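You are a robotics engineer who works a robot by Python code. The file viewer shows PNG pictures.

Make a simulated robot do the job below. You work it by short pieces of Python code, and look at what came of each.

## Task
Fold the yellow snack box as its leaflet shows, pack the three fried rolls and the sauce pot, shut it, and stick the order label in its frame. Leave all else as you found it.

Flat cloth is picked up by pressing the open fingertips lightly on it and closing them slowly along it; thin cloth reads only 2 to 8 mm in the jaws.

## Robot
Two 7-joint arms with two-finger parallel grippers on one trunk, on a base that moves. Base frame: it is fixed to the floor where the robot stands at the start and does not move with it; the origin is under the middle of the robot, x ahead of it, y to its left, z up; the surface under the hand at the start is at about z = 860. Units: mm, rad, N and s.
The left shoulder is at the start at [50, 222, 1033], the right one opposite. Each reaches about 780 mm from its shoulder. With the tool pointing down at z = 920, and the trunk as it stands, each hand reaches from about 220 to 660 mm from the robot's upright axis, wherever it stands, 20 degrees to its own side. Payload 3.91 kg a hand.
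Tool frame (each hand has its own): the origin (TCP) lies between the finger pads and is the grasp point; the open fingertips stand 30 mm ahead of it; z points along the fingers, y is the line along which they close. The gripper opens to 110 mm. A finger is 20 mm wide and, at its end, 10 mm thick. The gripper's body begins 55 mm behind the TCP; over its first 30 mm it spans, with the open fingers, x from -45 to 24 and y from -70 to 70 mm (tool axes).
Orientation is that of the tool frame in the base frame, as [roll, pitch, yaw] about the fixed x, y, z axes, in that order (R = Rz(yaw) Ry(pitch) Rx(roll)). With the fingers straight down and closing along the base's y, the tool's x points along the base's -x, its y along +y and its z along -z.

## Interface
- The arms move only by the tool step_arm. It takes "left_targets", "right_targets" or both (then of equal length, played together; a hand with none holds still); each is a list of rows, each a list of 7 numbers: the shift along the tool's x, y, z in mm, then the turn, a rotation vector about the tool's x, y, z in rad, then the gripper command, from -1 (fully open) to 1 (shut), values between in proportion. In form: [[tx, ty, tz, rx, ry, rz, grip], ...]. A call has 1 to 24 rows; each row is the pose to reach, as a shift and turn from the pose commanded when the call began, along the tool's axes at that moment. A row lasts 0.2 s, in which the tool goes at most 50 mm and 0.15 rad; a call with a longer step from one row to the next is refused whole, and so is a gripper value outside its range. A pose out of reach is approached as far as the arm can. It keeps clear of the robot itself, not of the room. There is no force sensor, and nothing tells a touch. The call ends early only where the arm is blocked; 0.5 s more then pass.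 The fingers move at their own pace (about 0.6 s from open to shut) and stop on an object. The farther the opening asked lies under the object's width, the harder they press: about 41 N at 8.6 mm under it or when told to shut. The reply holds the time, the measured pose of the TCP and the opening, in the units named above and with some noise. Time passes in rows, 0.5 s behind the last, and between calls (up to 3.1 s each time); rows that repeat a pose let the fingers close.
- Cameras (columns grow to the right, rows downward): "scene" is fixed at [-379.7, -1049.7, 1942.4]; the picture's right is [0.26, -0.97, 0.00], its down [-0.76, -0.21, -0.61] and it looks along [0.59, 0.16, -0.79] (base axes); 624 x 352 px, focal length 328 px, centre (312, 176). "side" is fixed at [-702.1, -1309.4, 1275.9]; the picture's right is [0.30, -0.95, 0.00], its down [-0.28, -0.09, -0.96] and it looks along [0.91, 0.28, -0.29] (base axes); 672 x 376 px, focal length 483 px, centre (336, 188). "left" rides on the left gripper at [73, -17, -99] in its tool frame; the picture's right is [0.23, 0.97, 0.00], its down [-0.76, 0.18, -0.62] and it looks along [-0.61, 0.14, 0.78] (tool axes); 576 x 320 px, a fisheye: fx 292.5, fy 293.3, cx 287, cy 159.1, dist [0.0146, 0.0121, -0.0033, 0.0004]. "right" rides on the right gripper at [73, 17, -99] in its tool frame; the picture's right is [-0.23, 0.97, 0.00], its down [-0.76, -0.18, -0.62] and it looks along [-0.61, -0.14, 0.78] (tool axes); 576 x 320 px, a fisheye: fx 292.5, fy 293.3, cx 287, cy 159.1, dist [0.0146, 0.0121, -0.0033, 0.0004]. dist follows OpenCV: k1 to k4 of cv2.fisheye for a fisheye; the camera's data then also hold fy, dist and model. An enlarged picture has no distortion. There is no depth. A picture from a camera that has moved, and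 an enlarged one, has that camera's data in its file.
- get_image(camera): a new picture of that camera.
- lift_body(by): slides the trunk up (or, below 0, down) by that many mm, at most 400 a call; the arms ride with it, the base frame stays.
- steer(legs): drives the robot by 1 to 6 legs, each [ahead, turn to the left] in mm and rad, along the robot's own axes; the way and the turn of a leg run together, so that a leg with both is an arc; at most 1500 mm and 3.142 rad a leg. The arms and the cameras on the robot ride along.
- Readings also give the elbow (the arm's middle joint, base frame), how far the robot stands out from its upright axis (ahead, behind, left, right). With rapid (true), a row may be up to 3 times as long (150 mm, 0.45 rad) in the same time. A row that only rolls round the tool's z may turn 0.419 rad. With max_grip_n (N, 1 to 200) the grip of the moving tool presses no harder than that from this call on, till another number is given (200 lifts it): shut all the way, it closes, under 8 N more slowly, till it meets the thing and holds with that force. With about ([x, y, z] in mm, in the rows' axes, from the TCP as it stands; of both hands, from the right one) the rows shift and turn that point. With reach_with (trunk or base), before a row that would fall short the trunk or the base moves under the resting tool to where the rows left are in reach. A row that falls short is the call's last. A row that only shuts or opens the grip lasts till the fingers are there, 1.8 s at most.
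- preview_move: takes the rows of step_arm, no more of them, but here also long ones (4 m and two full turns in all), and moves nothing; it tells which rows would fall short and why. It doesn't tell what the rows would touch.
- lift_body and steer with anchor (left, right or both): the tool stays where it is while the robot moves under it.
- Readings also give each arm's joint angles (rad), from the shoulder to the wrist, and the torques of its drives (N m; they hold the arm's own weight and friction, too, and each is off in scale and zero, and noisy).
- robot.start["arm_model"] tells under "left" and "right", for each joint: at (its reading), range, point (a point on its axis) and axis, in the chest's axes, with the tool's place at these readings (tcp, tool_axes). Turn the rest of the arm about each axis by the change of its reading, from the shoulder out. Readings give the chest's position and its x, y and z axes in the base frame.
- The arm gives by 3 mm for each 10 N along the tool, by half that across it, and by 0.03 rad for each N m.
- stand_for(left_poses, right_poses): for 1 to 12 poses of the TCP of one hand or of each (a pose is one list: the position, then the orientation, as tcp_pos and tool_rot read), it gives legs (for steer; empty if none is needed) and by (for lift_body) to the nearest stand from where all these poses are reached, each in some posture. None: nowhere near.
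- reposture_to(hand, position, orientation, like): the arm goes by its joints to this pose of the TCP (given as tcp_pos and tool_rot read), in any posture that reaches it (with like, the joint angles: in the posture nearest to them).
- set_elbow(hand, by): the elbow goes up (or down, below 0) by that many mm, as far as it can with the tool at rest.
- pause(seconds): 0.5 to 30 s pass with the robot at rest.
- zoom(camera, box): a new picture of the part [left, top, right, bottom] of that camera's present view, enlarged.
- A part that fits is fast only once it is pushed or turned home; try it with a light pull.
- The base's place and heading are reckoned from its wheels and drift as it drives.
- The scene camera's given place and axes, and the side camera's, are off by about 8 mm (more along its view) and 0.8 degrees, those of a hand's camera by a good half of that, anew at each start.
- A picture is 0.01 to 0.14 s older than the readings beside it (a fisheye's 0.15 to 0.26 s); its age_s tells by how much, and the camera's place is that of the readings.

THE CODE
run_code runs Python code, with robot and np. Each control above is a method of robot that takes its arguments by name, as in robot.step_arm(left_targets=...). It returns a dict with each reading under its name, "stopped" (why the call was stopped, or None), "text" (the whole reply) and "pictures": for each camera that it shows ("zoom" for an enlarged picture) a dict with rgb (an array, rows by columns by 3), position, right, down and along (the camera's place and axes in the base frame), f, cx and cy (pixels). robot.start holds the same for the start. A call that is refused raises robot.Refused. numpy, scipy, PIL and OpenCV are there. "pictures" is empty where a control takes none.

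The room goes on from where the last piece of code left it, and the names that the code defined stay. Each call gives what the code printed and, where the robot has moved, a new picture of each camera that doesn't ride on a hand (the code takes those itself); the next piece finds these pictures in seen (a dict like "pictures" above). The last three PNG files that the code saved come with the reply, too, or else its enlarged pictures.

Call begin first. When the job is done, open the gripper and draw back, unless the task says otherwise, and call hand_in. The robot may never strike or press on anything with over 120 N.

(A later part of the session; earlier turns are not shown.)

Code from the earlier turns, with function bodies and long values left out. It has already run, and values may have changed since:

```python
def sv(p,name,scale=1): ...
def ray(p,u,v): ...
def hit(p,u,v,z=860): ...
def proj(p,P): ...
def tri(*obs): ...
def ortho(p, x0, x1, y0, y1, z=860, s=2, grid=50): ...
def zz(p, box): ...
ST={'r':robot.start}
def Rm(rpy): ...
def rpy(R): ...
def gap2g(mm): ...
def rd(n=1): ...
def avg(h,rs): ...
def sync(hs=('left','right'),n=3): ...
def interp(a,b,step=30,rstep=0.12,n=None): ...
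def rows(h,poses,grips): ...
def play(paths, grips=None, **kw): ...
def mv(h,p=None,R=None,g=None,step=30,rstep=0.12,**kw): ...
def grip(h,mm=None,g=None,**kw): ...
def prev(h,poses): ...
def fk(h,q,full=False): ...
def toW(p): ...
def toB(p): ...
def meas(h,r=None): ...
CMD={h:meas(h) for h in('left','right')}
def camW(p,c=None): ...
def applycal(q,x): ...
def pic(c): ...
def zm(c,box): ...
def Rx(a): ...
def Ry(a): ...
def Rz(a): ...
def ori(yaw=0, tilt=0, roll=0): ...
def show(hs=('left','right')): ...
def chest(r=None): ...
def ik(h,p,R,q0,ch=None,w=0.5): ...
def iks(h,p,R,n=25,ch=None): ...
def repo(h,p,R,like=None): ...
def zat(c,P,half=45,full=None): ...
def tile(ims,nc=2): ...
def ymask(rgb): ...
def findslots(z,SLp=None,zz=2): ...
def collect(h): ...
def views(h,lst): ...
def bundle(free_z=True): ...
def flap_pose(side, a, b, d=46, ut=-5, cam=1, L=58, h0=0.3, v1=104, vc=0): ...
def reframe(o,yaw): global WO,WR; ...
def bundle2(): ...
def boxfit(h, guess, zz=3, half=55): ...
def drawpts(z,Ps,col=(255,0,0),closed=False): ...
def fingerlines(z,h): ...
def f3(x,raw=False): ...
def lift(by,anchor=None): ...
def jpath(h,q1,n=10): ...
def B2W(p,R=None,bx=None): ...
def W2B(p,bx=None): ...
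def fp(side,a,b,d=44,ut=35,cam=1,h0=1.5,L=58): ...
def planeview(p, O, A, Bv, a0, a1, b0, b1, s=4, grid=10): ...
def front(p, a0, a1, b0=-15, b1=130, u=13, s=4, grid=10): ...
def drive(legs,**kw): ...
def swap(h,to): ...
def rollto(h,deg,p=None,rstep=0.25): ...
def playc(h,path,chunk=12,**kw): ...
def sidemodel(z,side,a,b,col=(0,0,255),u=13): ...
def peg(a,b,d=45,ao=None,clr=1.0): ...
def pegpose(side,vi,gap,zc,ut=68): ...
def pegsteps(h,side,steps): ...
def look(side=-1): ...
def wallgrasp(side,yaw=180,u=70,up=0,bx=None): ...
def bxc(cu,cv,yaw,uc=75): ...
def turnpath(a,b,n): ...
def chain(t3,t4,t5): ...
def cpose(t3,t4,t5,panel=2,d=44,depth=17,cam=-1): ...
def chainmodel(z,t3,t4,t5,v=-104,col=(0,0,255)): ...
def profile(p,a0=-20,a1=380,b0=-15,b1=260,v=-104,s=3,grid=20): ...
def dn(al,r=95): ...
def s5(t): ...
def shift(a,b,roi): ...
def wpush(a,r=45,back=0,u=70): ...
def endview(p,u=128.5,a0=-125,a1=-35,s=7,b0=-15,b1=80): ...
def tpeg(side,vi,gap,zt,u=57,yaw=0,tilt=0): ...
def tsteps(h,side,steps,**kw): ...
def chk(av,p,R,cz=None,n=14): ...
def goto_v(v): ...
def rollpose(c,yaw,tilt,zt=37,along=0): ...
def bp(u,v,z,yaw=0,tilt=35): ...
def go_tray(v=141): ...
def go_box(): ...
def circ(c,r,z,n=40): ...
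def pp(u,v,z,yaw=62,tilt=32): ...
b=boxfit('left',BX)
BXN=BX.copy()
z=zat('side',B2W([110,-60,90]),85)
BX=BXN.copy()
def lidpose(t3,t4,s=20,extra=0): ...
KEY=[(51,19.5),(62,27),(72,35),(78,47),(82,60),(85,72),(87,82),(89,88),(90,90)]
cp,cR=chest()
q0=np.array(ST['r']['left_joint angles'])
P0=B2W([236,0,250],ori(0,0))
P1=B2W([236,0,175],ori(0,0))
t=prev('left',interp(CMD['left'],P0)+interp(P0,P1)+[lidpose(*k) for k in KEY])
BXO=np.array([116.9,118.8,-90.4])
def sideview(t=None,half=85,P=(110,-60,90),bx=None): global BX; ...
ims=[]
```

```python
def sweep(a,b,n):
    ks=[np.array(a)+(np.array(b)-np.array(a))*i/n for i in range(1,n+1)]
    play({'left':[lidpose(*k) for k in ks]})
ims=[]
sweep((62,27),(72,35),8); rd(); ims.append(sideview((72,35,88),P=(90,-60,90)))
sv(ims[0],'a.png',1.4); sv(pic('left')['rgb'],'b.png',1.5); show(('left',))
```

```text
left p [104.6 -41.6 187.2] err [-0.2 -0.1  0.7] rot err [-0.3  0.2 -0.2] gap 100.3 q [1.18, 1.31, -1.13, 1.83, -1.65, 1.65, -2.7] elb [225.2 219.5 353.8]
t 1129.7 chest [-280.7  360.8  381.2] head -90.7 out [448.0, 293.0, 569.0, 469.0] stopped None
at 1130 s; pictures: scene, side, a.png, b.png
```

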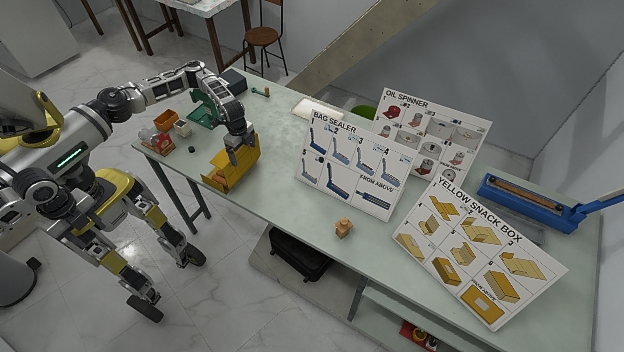

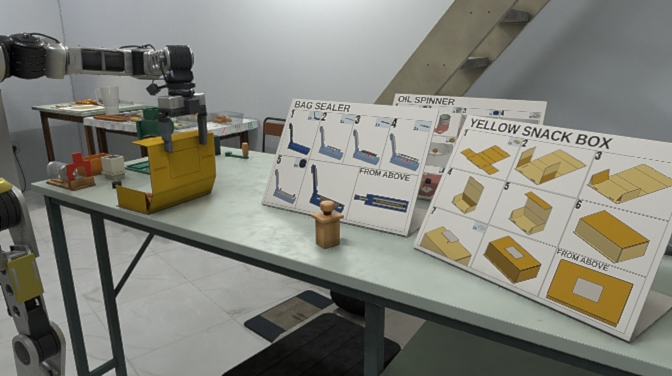

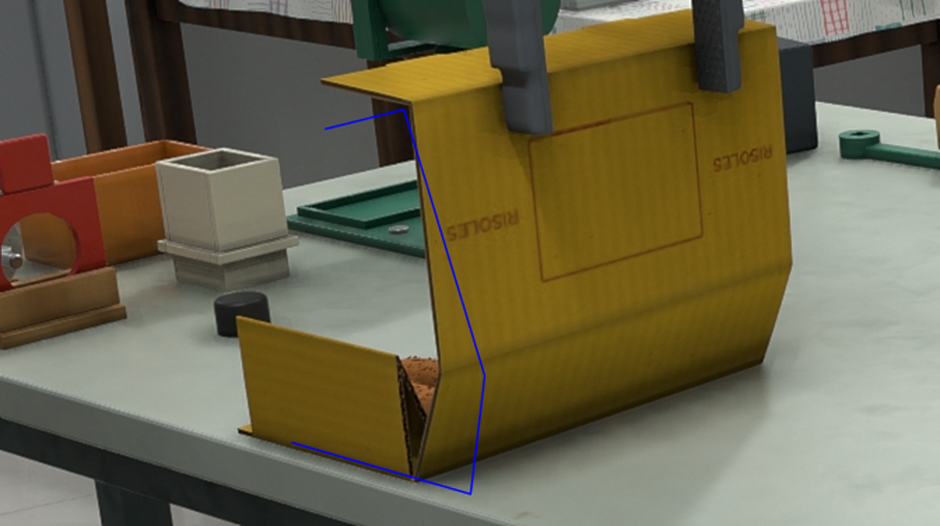

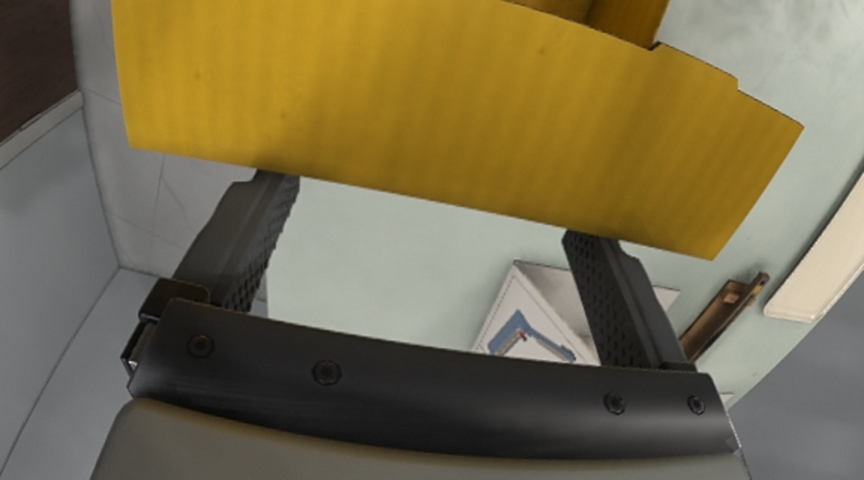

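```python
p=CMD['left'][0].copy(); R=CMD['left'][1]
mv('left',p+[-1,-25,-5],R,step=5); mv('left',p+[-2,-70,-12],R,step=7); mv('left',p+[-2,-72,65],R,step=20)
mv('left',np.array([110,70,255.]),ori(-92,8),step=30); rd(); show(('left',))
l=pic('left'); sv(l['rgb'],'a.png',2)
b=boxfit('left',BX+[0,32,0])
sv(sideview((51,19.5,88),bx=BXO+[0,33,0]),'b.png',1.4)
```

```text
left p [109.9  69.7 254.5] err [-0.1 -0.3 -0.5] rot err [-0.1 -0.2  0.1] gap 100.3 q [1.2, 1.8, -0.98, 2.28, -1.42, 1.57, -2.65] elb [238.6 354.2 404.7]
t 1136.8 chest [-280.2  362.1  375. ] head -90.7 out [371.0, 293.0, 581.0, 468.0] stopped None
few slots {}
at 1137 s; pictures: scene, side, a.png, b.png
```

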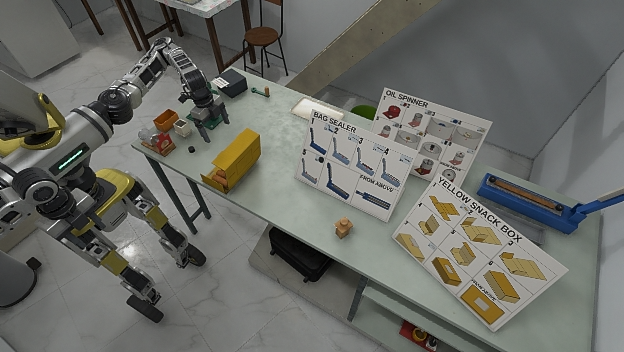

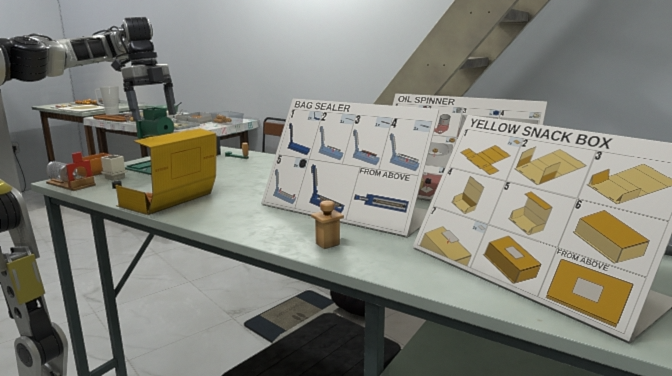

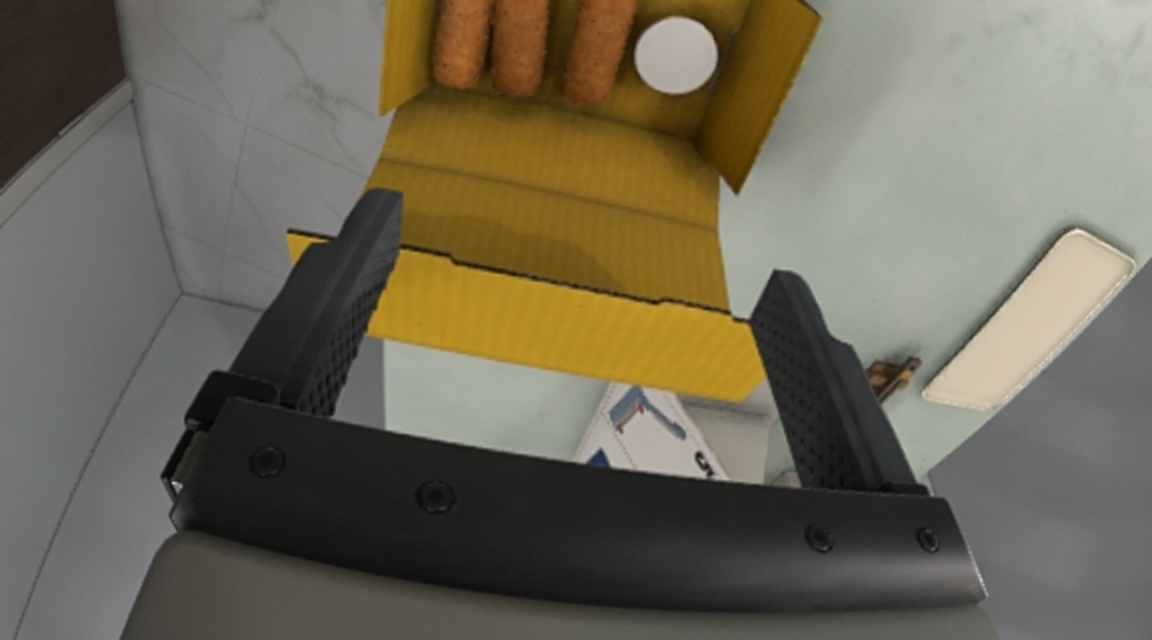

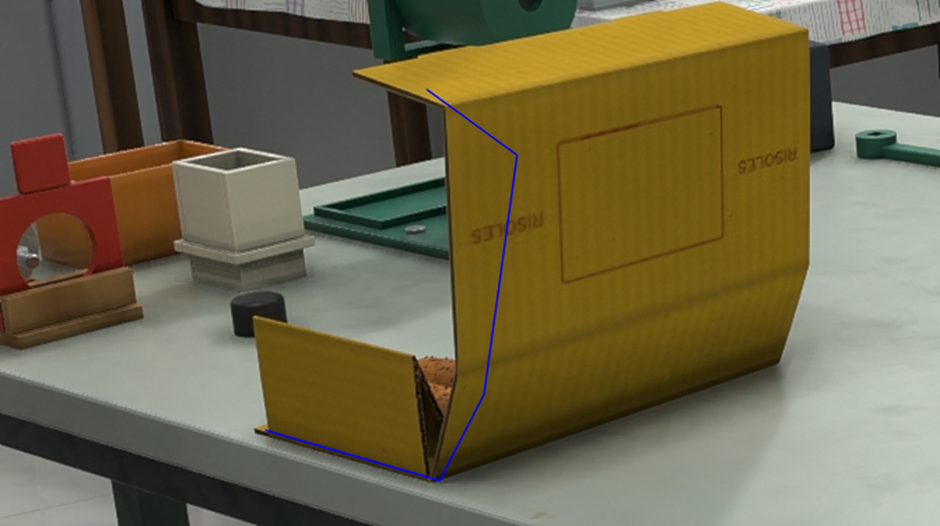

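```python
cp,cR=chest()
PK=(np.array([cp[0]+175,cp[1]-330,290.]),ori(-90,0))
t=prev('left',interp(CMD['left'],PK)); print(t[:300])
if 'short' not in t:
    mv('left',*PK,g=gap2g(50),step=35); show()
    drive([[200,-0.5]]); show()
```

```text
every row is in reach
left p [-105.4   31.9  290.4] err [-0.2 -0.2  0.4] rot err [-0.1 -0.   0.2] gap 73.3 q [1.64, 0.89, -1.25, 2.2, -1.31, 1.84, -1.78] elb [161.1 109.5 398.6]
right p [-414.5   36.2  355.5] err [0.4 2.9 0.1] rot err [0. 0. 0.] gap 50.1 q [2.06, 0.74, -1.5, 2.06, -1.06, 1.74, -1.75] elb [-689.1  104.9  490.7]
t 1138.6 chest [-280.5  361.7  376.4] head -90.7 out [374.0, 293.0, 507.0, 468.0] stopped None
left p [-337.4 -200.5  290.2] err [0. 0. 0.] rot err [0. 0. 0.] gap 52.3 q [1.64, 0.89, -1.25, 2.2, -1.31, 1.84, -1.79] elb [ -69.9 -262.1  396.8]
right p [-605.6  -47.8  354.9] err [0. 0. 0.] rot err [0. 0. 0.] gap 50.1 q [2.05, 0.74, -1.5, 2.06, -1.06, 1.74, -1.75] elb [-809.9  147.6  487.3]
t 1141.0 chest [-328.8  173.4  376.5] head -119.9 out [375.0, 293.0, 507.0, 468.0] stopped None
at 1141 s; pictures: scene, side
```

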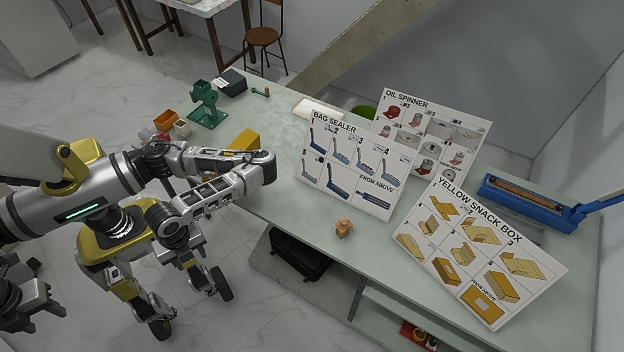

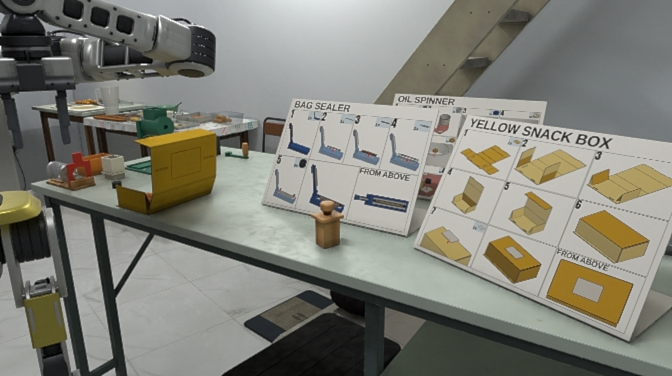

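```python
drive([[100,0],[0,float(np.radians(119))]]); show()
```

```text
left p [-47.3 264.5 289.6] err [0. 0. 0.] rot err [0. 0. 0.] gap 51.0 q [1.64, 0.89, -1.25, 2.2, -1.31, 1.85, -1.79] elb [-128.9  530.7  395.9]
right p [-49.6 -44.4 354.7] err [0. 0. 0.] rot err [0. 0. 0.] gap 50.1 q [2.05, 0.74, -1.5, 2.06, -1.06, 1.74, -1.75] elb [-117.4 -317.9  487. ]
t 1147.1 chest [-376.7   87.7  376.6] head -0.7 out [375.0, 293.0, 507.0, 468.0] stopped None
at 1147 s; pictures: scene, side
```

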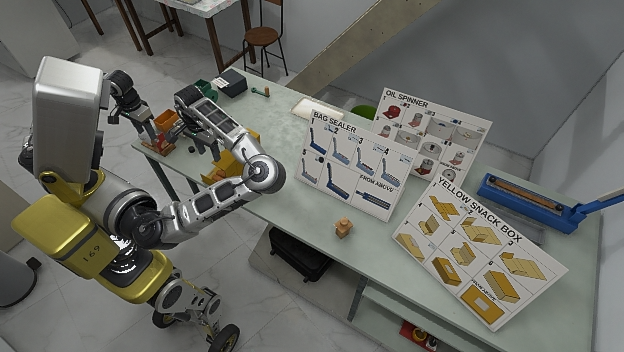

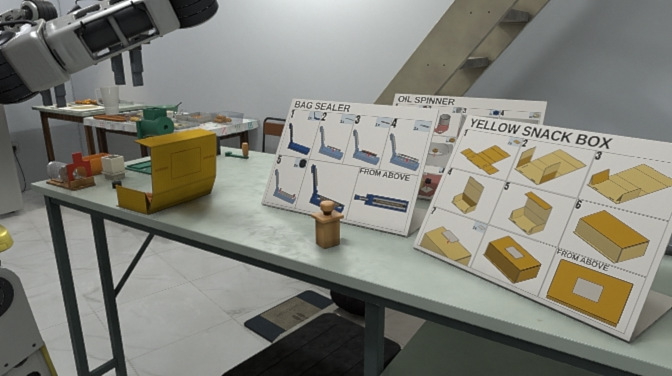

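```python
cp,cR=chest(); qL=np.array(ST['r']['left_joint angles']); qR=np.array(ST['r']['right_joint angles'])
BX=BXN+[0,36,0]
for du in (0,50,100):
  ch=(cp+[du,0,0],cR)
  for yaw,tilt,roll in ((-90,40,0),(-70,40,0),(-55,40,0),(-40,40,0),(-90,45,180)):
    R=ori(yaw,tilt,roll); p=np.array([112,122,8.])-R[:,2]*30
    q,e=ik('left',p,R,qL,ch); o=iks('left',p,R,8,ch)
    print(du,yaw,tilt,roll,np.round(q,2).tolist(),round(e,1),(ch[0]+cR@fk('left',q,True)[2][3]).round(),'| best',(round(o[0][0],2),np.round(o[0][1],2).tolist(),o[0][2].round()) if o else None)
  q=qR
  for k in KEY[1::2]+[KEY[-1]]:
    p,R=lidpose(*k); q,e=ik('right',p,R,q,ch); print('   R',p.round(),np.round(q,2).tolist(),round(e,1),(ch[0]+cR@fk('right',q,True)[2][3]).round())
```

```text
0 -90 40 0 [1.65, 0.33, -2.54, 1.37, -2.83, -0.46, -2.07] 18.7 [-42. 395. 383.] | best (np.float64(0.03), [1.67, 0.3, -2.54, 1.33, 0.11, 0.51, 1.29], array([-40., 387., 389.]))
0 -70 40 0 [1.71, 0.35, -2.54, 1.57, -2.71, -0.12, -1.92] 0.0 [-45. 402. 400.] | best (np.float64(0.58), [0.41, 0.22, -0.44, 1.57, -2.28, 1.34, 2.37], array([-195.,  368.,  116.]))
0 -55 40 0 [1.12, 0.65, -1.65, 1.7, -2.17, 0.59, -2.86] 0.0 [-105.  476.  268.] | best (np.float64(0.46), [1.42, 0.58, -2.05, 1.7, -2.24, 0.38, -2.54], array([-74., 460., 328.]))
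0 -40 40 0 [1.08, 0.62, -1.64, 1.78, -2.54, 0.76, -2.35] 0.0 [-105.  468.  256.] | best (np.float64(0.63), [1.31, 0.58, -1.93, 1.78, 0.56, -0.65, 1.05], array([-80., 459., 303.]))
0 -90 45 180 [0.97, 0.55, -1.32, 1.31, -1.32, 0.92, -1.16] 0.0 [-108.  451.  232.] | best (np.float64(0.94), [0.89, 0.53, -1.19, 1.31, -1.41, 0.98, -1.14], array([-116.,  446.,  216.]))
   R [103. -47. 186.] [1.75, 0.57, -1.82, 1.6, -1.42, 1.41, -0.52] 0.0 [ -67. -276.  418.]
   R [106.  29. 175.] [1.71, 0.34, -1.81, 1.46, -1.42, 1.4, -0.43] 0.0 [ -41. -215.  412.]
   R [108.  72. 134.] [1.63, 0.2, -1.83, 1.34, -1.46, 1.34, -0.4] 0.0 [ -30. -173.  388.]
   R [109.  84. 100.] [1.56, 0.14, -1.86, 1.28, -1.49, 1.29, -0.4] 0.0 [ -29. -157.  369.]
   R [109.  86.  95.] [1.55, 0.14, -1.87, 1.27, -1.5, 1.28, -0.4] 0.0 [ -29. -155.  366.]
50 -90 40 0 [1.69, 0.4, -2.54, 1.6, -2.83, -0.29, -2.12] 14.4 [  1. 415. 394.] | best (np.float64(0.03), [1.71, 0.38, -2.54, 1.58, 0.08, 0.34, 1.27], array([  3., 410., 400.]))
50 -70 40 0 [1.54, 0.59, -2.24, 1.78, -1.91, 0.21, -2.97] 0.0 [-22. 463. 357.] | best (np.float64(0.53), [0.28, 0.3, -0.47, 1.78, -2.3, 1.33, 2.47], array([-181.,  390.,  106.]))
50 -55 40 0 [1.07, 0.73, -1.66, 1.89, -2.39, 0.65, -2.67] 0.0 [-72. 494. 262.] | best (np.float64(0.57), [1.34, 0.67, -2.0, 1.89, 0.65, -0.51, 0.78], array([-42., 482., 312.]))
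50 -40 40 0 [1.03, 0.68, -1.66, 1.96, -2.69, 0.85, -2.21] 0.0 [-70. 482. 249.] | best (np.float64(0.55), [1.21, 0.65, -1.88, 1.96, 0.42, -0.79, 1.12], array([-48., 476., 284.]))
50 -90 45 180 [0.92, 0.67, -1.35, 1.56, -1.41, 0.83, -1.02] 0.0 [-81. 481. 232.] | best (np.float64(0.96), [0.83, 0.65, -1.22, 1.56, -1.49, 0.91, -1.01], array([-91., 477., 214.]))
   R [103. -47. 186.] [1.76, 0.65, -1.81, 1.83, -1.46, 1.42, -0.37] 0.0 [ -31. -299.  419.]
   R [106.  29. 175.] [1.72, 0.42, -1.79, 1.7, -1.46, 1.39, -0.26] 0.0 [   2. -236.  414.]
   R [108.  72. 134.] [1.64, 0.27, -1.83, 1.59, -1.51, 1.33, -0.22] 0.0 [  16. -193.  391.]
   R [109.  84. 100.] [1.57, 0.21, -1.86, 1.53, -1.55, 1.28, -0.21] 0.0 [  19. -178.  372.]
   R [109.  86.  95.] [1.56, 0.21, -1.86, 1.52, -1.56, 1.28, -0.21] 0.0 [  19. -176.  369.]
100 -90 40 0 [1.71, 0.46, -2.54, 1.81, -2.83, -0.14, -2.16] 9.4 [ 44. 432. 399.] | best (np.float64(0.63), [0.34, 0.44, -0.6, 1.79, -2.03, 1.37, 2.24], array([-120.,  427.,  124.]))
100 -70 40 0 [1.19, 0.78, -1.84, 1.97, -2.17, 0.51, -2.97] 0.0 [-22. 507. 288.] | best (np.float64(0.49), [0.12, 0.32, -0.45, 1.97, -2.36, 1.35, 2.51], array([-175.,  396.,   96.]))
100 -55 40 0 [1.0, 0.78, -1.68, 2.06, -2.58, 0.72, -2.51] 0.0 [-40. 507. 254.] | best (np.float64(0.45), [1.22, 0.75, -1.92, 2.06, 0.48, -0.64, 0.85], array([-14., 500., 290.]))
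100 -40 40 0 [0.92, 0.72, -1.64, 2.12, -2.83, 0.96, -2.15] 0.0 [-41. 493. 232.] | best (np.float64(0.39), [1.11, 0.7, -1.85, 2.12, 0.28, -0.92, 1.17], array([-16., 487., 264.]))
100 -90 45 180 [0.85, 0.77, -1.37, 1.77, -1.54, 0.77, -0.88] 0.0 [-54. 504. 230.] | best (np.float64(0.74), [0.73, 0.74, -1.2, 1.77, -1.62, 0.86, -0.88], array([-68., 499., 209.]))
   R [103. -47. 186.] [1.76, 0.72, -1.79, 2.04, -1.49, 1.42, -0.23] 0.0 [   7. -316.  417.]
   R [106.  29. 175.] [1.72, 0.46, -1.78, 1.91, -1.49, 1.4, -0.09] 0.0 [  47. -249.  414.]
   R [108.  72. 134.] [1.64, 0.31, -1.82, 1.8, -1.56, 1.34, -0.04] 0.0 [  63. -205.  390.]
   R [109.  84. 100.] [1.57, 0.25, -1.86, 1.74, -1.62, 1.29, -0.03] 0.0 [  67. -189.  371.]
   R [109.  86.  95.] [1.56, 0.25, -1.86, 1.73, -1.63, 1.28, -0.03] 0.0 [  67. -188.  368.]
at 1147 s; pictures: none, as the robot has not moved
```

```python
drive([[45,0]])
VL=(np.array([85,175,170.]),ori(-48,22))
t=prev('left',interp(CMD['left'],VL)); print(t[:300])
if 'short' not in t:
    mv('left',*VL,g=gap2g(0),max_grip_n=25); rd(2); show()
    l=pic('left'); sv(l['rgb'],'a.png',2)
    sv(ortho(l,-30,270,-80,220,3,2.5,20),'b.png',1)
```

```text
every row is in reach
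left p [ 84.  175.5 171.2] err [-1.   0.5  1.2] rot err [-0.4 -0.4 -0.4] gap 0.1 q [1.37, 0.76, -1.45, 2.08, -1.88, 1.28, -2.66] elb [-59.9 501.8 331.6]
right p [ -5.6 -44.6 354.2] err [-0.5 -0.   0.4] rot err [0. 0. 0.] gap 50.1 q [2.05, 0.74, -1.5, 2.06, -1.06, 1.74, -1.75] elb [ -76.2 -321.5  485.8]
t 1151.8 chest [-332.9   87.2  376.5] head -0.6 out [460.0, 293.0, 474.0, 467.0] stopped None
at 1152 s; pictures: scene, side, a.png, b.png
```

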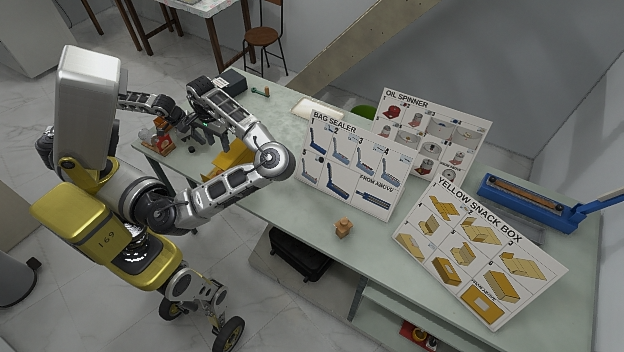

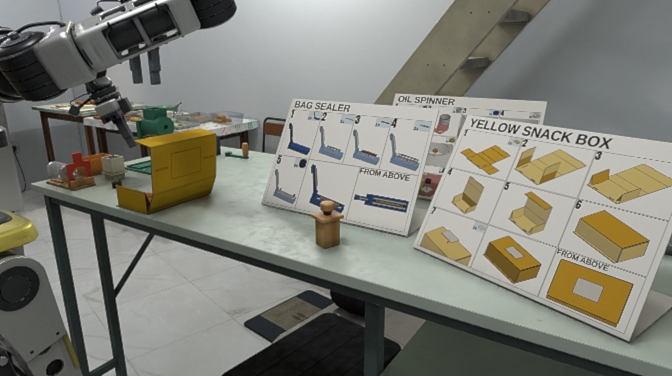

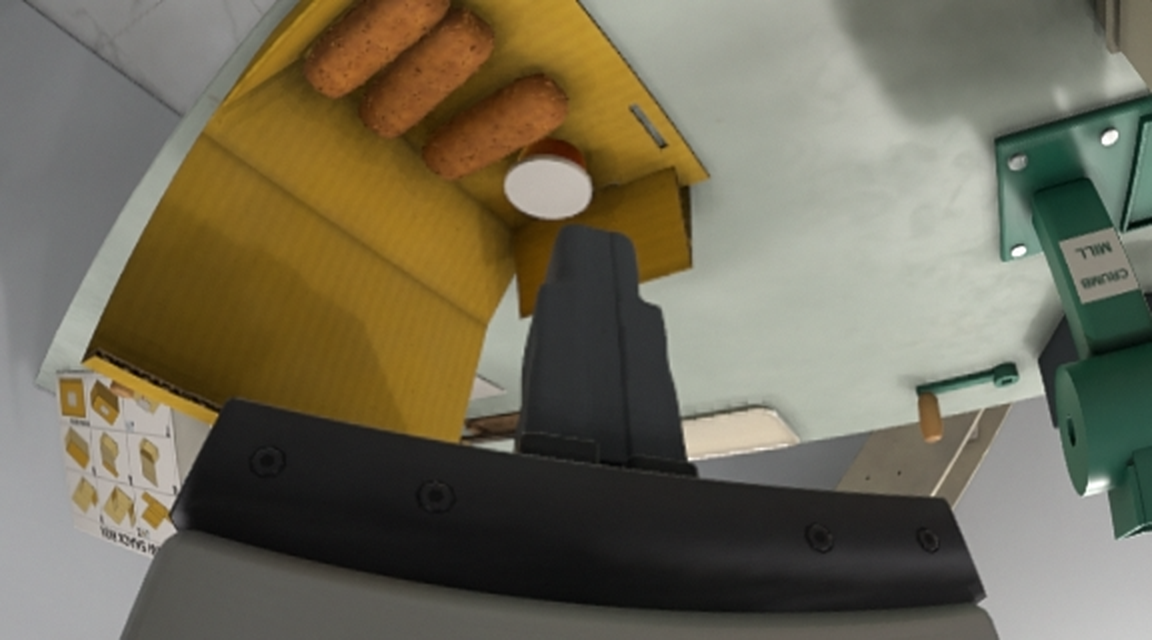

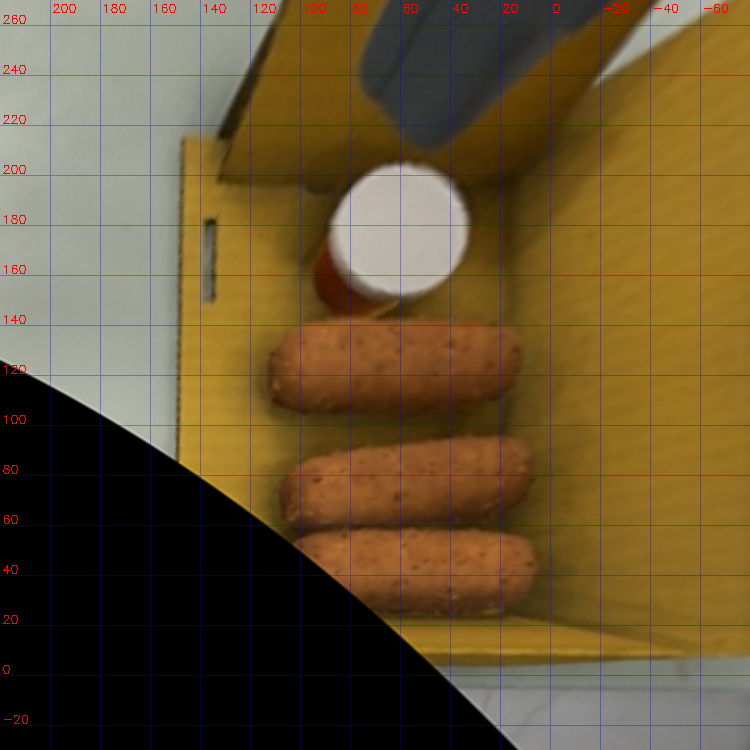

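```python
VL=(np.array([45,200,150.]),ori(-48,22))
mv('left',*VL); rd(); show(('left',))
l=pic('left'); sv(l['rgb'],'a.png',2)
b=boxfit('left',[111.3,147.8,-90.7])
BX=np.array(b)
P0=B2W([195,0,265],ori(0,0))
t=prev('right',interp(CMD['right'],P0)); print(t[:300])
if 'short' not in t:
    mv('right',*P0,g=gap2g(100),step=30); rd(); show(('right',))
    r_=pic('right'); chainmodel(r_,64,21,88,v=-104); chainmodel(r_,64,21,88,v=104); sv(r_['rgb'],'b.png',2)
    sv(sideview((64,21,88),bx=BXO+[0,36,0]),'c.png',1.4)
```

```text
left p [ 43.8 199.8 150.7] err [-1.2 -0.2  0.7] rot err [-0.4 -0.4 -0.4] gap 0.1 q [1.31, 0.89, -1.47, 2.25, -1.96, 1.25, -2.61] elb [-88.2 529.6 325.1]
t 1153.2 chest [-332.8   87.1  376.5] head -0.6 out [420.0, 293.0, 502.0, 467.0] stopped None
box [111.13, 148.53, -90.8] slots [2, 3] res [-0.2  0.   0.2 -0. ]
every row is in reach
right p [108.9 -46.2 265.1] err [0.5 0.3 0.1] rot err [ 0.   0.1 -0.2] gap 100.1 q [1.96, 0.62, -1.81, 1.74, -1.26, 1.51, -0.48] elb [ -45.7 -291.3  464.3]
t 1156.9 chest [-333.4   87.7  374.4] head -0.6 out [505.0, 293.0, 502.0, 445.0] stopped None
at 1157 s; pictures: scene, side, a.png, b.png, c.png
```

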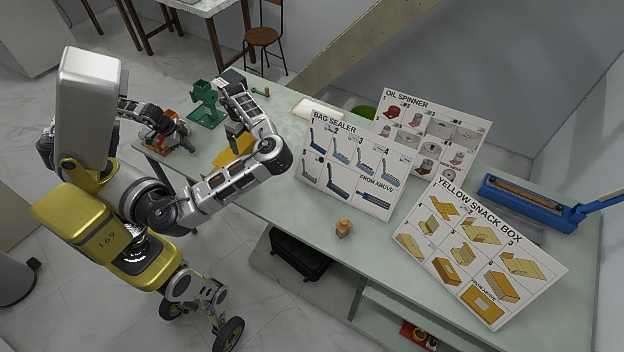

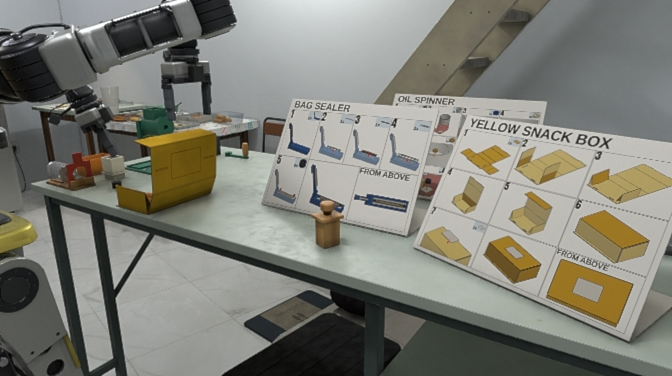

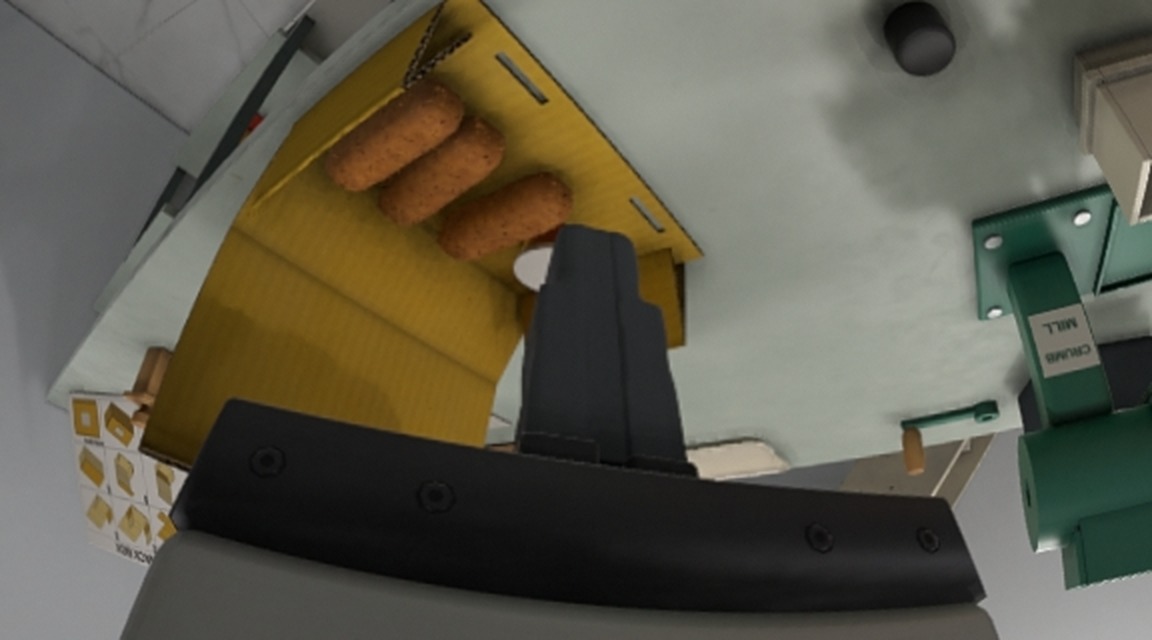

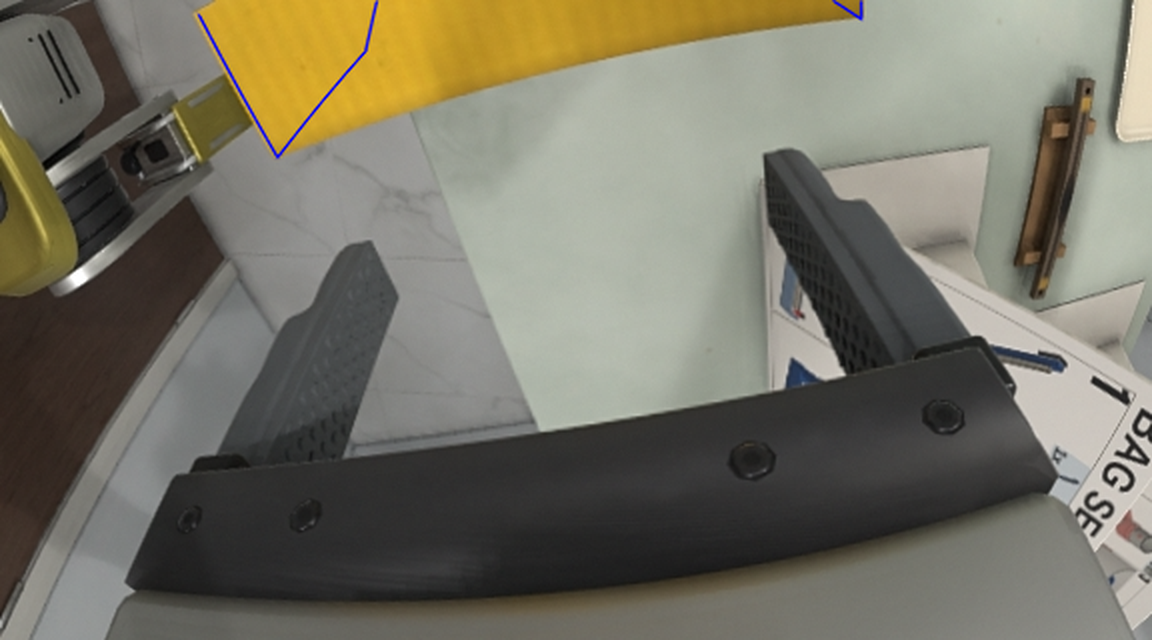

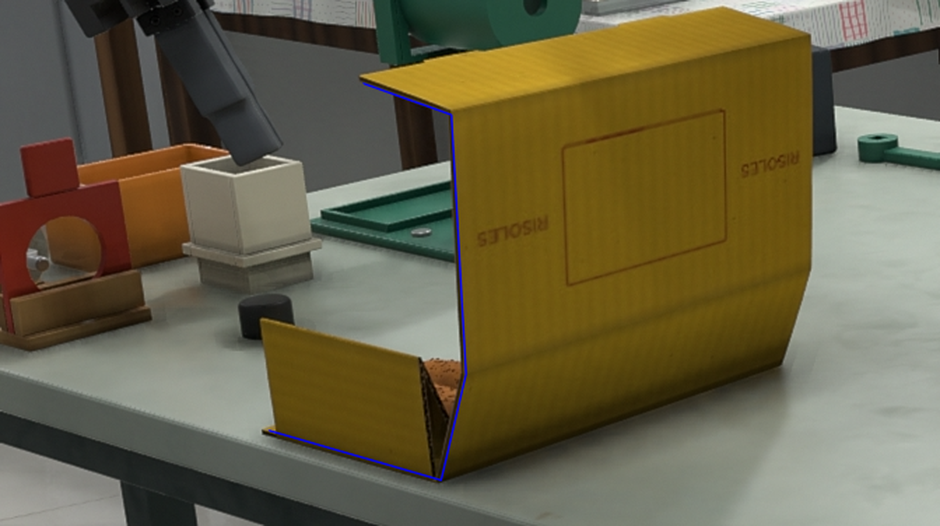

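```python
def lp(u,z,v=0,tilt=50):
    # low corner of the left fingertips at box (u,v,z)
    R=ori(0,tilt,180); return B2W(np.array([u,v,z])-R@np.array([-10,0,30.]),R)
A1=(np.array([70,215,175.]),ori(20,0)); A2=lp(-35,110)
path=interp(CMD['left'],A1)+interp(A1,A2)+interp(A2,lp(3,25))
t=prev('left',[A1,A2,lp(3,25),lp(3,0)]); print(t[:300]); print(lp(3,3)[0])
if 'short' not in t:
    mv('left',*A1); mv('left',*A2); rd(); show(('left',))
    l=pic('left'); sv(l['rgb'],'a.png',2); b=boxfit('left',BX)
    mv('left',*lp(-3,35),step=15); rd(); show(('left',))
    sv(sideview(None,P=(0,0,80),half=100,bx=BXO+[0,36,0]),'b.png',1.4)
```

```text
every row is in reach
[111.3 162.1  29.9]
left p [110.3 201.4 138.8] err [-1.6  1.3  1.9] rot err [ 0.1 -0.1 -0.1] gap 0.1 q [0.97, 0.88, -1.15, 1.71, -1.22, 1.03, -1.05] elb [-113.2  525.9  269.9]
t 1163.1 chest [-333.    87.4  377.9] head -0.6 out [505.0, 293.0, 511.0, 445.0] stopped None
few slots {2: (2, np.float64(307.18853137210243), np.float64(310.49614741343464), 165.27934139467035, 138.9044487424384, 33.51547622680664, 4.770441055297852)}
left p [108.4 169.4  63.7] err [-3.   1.3  1.8] rot err [ 0.1 -0.1 -0.1] gap 0.1 q [0.87, 0.75, -1.21, 1.58, -1.3, 0.92, -1.13] elb [-104.   500.8  232.4]
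t 1165.1 chest [-333.    87.5  377.9] head -0.6 out [505.0, 293.0, 482.0, 445.0] stopped None
at 1165 s; pictures: scene, side, a.png, b.png
```

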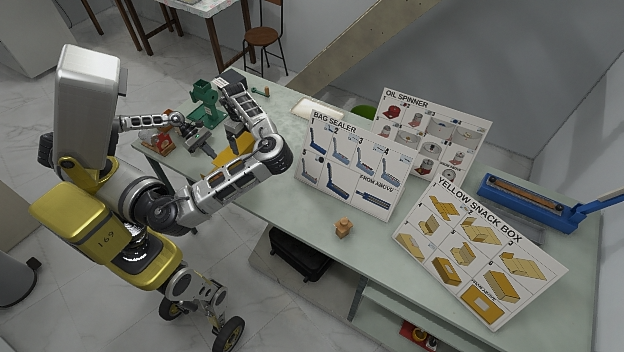

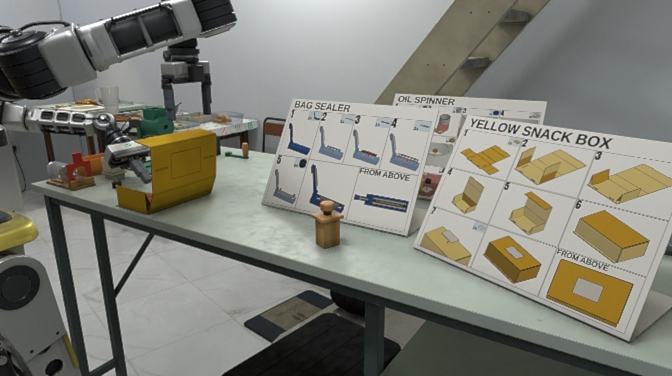

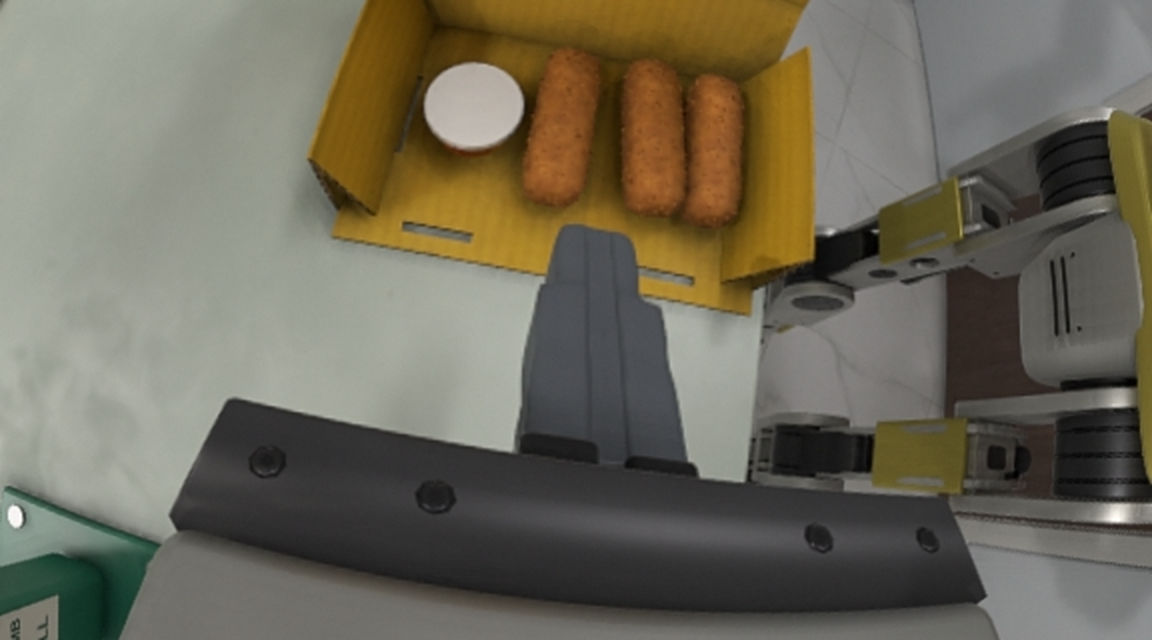

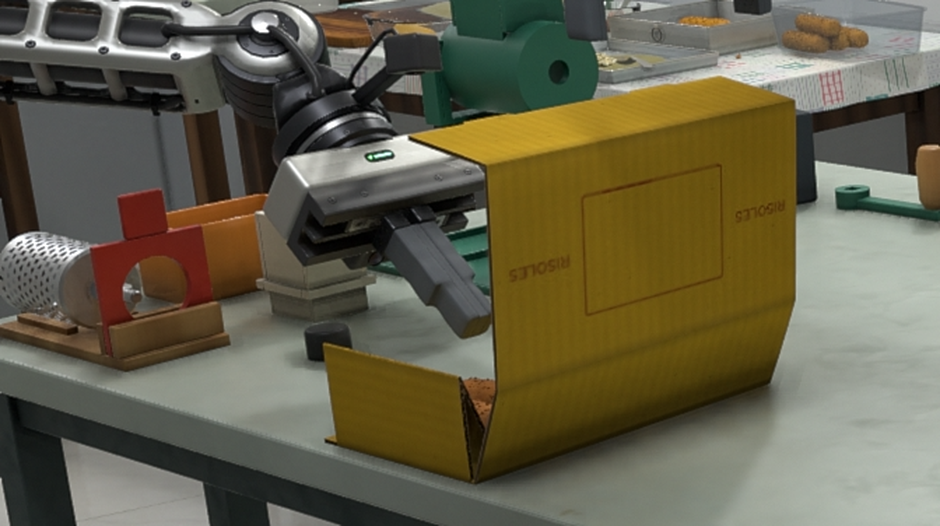

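```python
r=robot.set_elbow(hand='left',by=60); ST['r']=r
mv('left',*lp(6,12),step=8); mv('left',*lp(6,3),step=3); rd(); show(('left',))
mv('left',*lp(6,-4),step=2); rd(); show(('left',))
l=pic('left'); sv(l['rgb'],'a.png',2)
mv('right',*B2W([195,0,190],ori(0,0)),step=20); mv('right',*lidpose(64,21),step=6); rd(); show(('right',))
sv(sideview((64,21,88),P=(50,0,80),half=110,bx=BXO+[0,36,0]),'b.png',1.4)
```

```text
left p [110.4 159.3  30.7] err [-0.9  0.2  0.8] rot err [ 0.1 -0.1 -0.1] gap 0.1 q [1.13, 0.72, -1.68, 1.51, -0.95, 0.67, -1.34] elb [-73.9 492.4 272.8]
t 1169.1 chest [-332.    87.8  377.3] head -0.6 out [505.0, 293.0, 469.0, 445.0] stopped None
left p [111.7 158.2  29.7] err [ 0.4 -0.9  6.8] rot err [-0.5 -0.3 -0.2] gap 0.1 q [1.11, 0.72, -1.66, 1.5, -0.94, 0.67, -1.36] elb [-72.  493.3 270.5]
t 1170.6 chest [-333.7   87.5  376.2] head -0.6 out [505.0, 293.0, 468.0, 445.0] stopped None
right p [107.2 -30.8 188.7] err [-1.5  0.3  2.1] rot err [-0.  -0.  -0.1] gap 100.1 q [1.83, 0.57, -1.9, 1.76, -1.38, 1.35, -0.42] elb [ -29.  -278.6  433.2]
t 1173.4 chest [-334.2   86.6  374.4] head -0.6 out [505.0, 293.0, 469.0, 434.0] stopped None
at 1173 s; pictures: scene, side, a.png, b.png
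```

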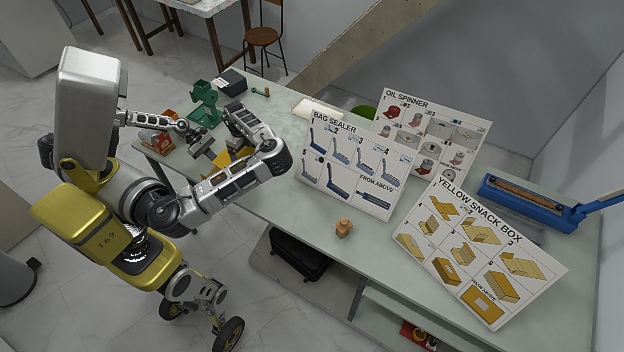

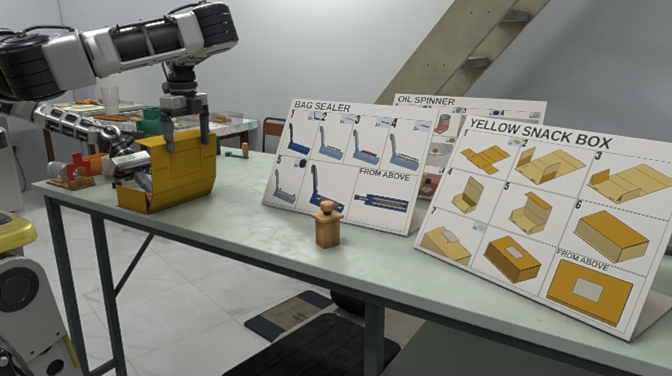

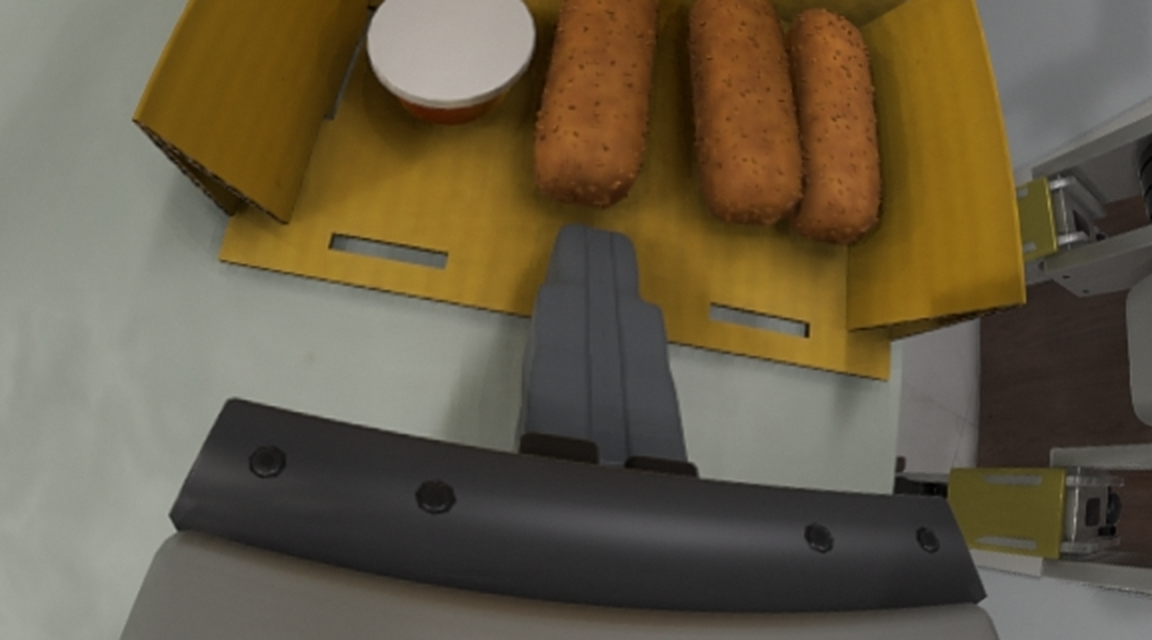

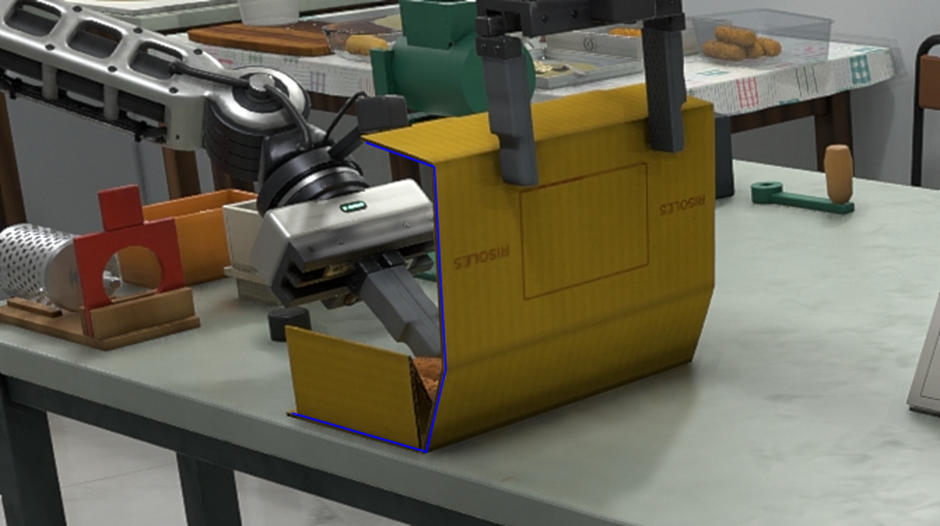

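```python
def sweep(a,b,n,h='right'):
    ks=[np.array(a)+(np.array(b)-np.array(a))*i/n for i in range(1,n+1)]
    play({h:[lidpose(*k) for k in ks]})
SVK=dict(P=(50,-30,90),half=95,bx=BXO+[0,36,0])
ims=[]
sweep((64,21),(76,30),8); rd(); ims.append(sideview((76,30,88),**SVK))
sweep((76,30),(83,42),7); rd(); ims.append(sideview((83,42,88),**SVK))
sv(tile(ims,1),'a.png',1.4); sv(tile([pic('left')['rgb'],pic('right')['rgb']],1),'b.png',1.5); show()
```

```text
left p [111.4 158.   29.7] err [ 0.1 -1.1  6.8] rot err [-0.4 -0.3 -0.1] gap 0.1 q [1.12, 0.72, -1.66, 1.5, -0.95, 0.67, -1.36] elb [-74.3 491.6 269.9]
right p [108.6  56.1 177.6] err [-1.3 -0.5  1.8] rot err [-0. -0. -0.] gap 100.1 q [1.78, 0.3, -1.86, 1.61, -1.38, 1.34, -0.3] elb [   3.  -202.9  429.9]
t 1178.3 chest [-334.2   86.5  374.4] head -0.6 out [506.0, 293.0, 469.0, 357.0] stopped None
at 1178 s; pictures: scene, side, a.png, b.png
```

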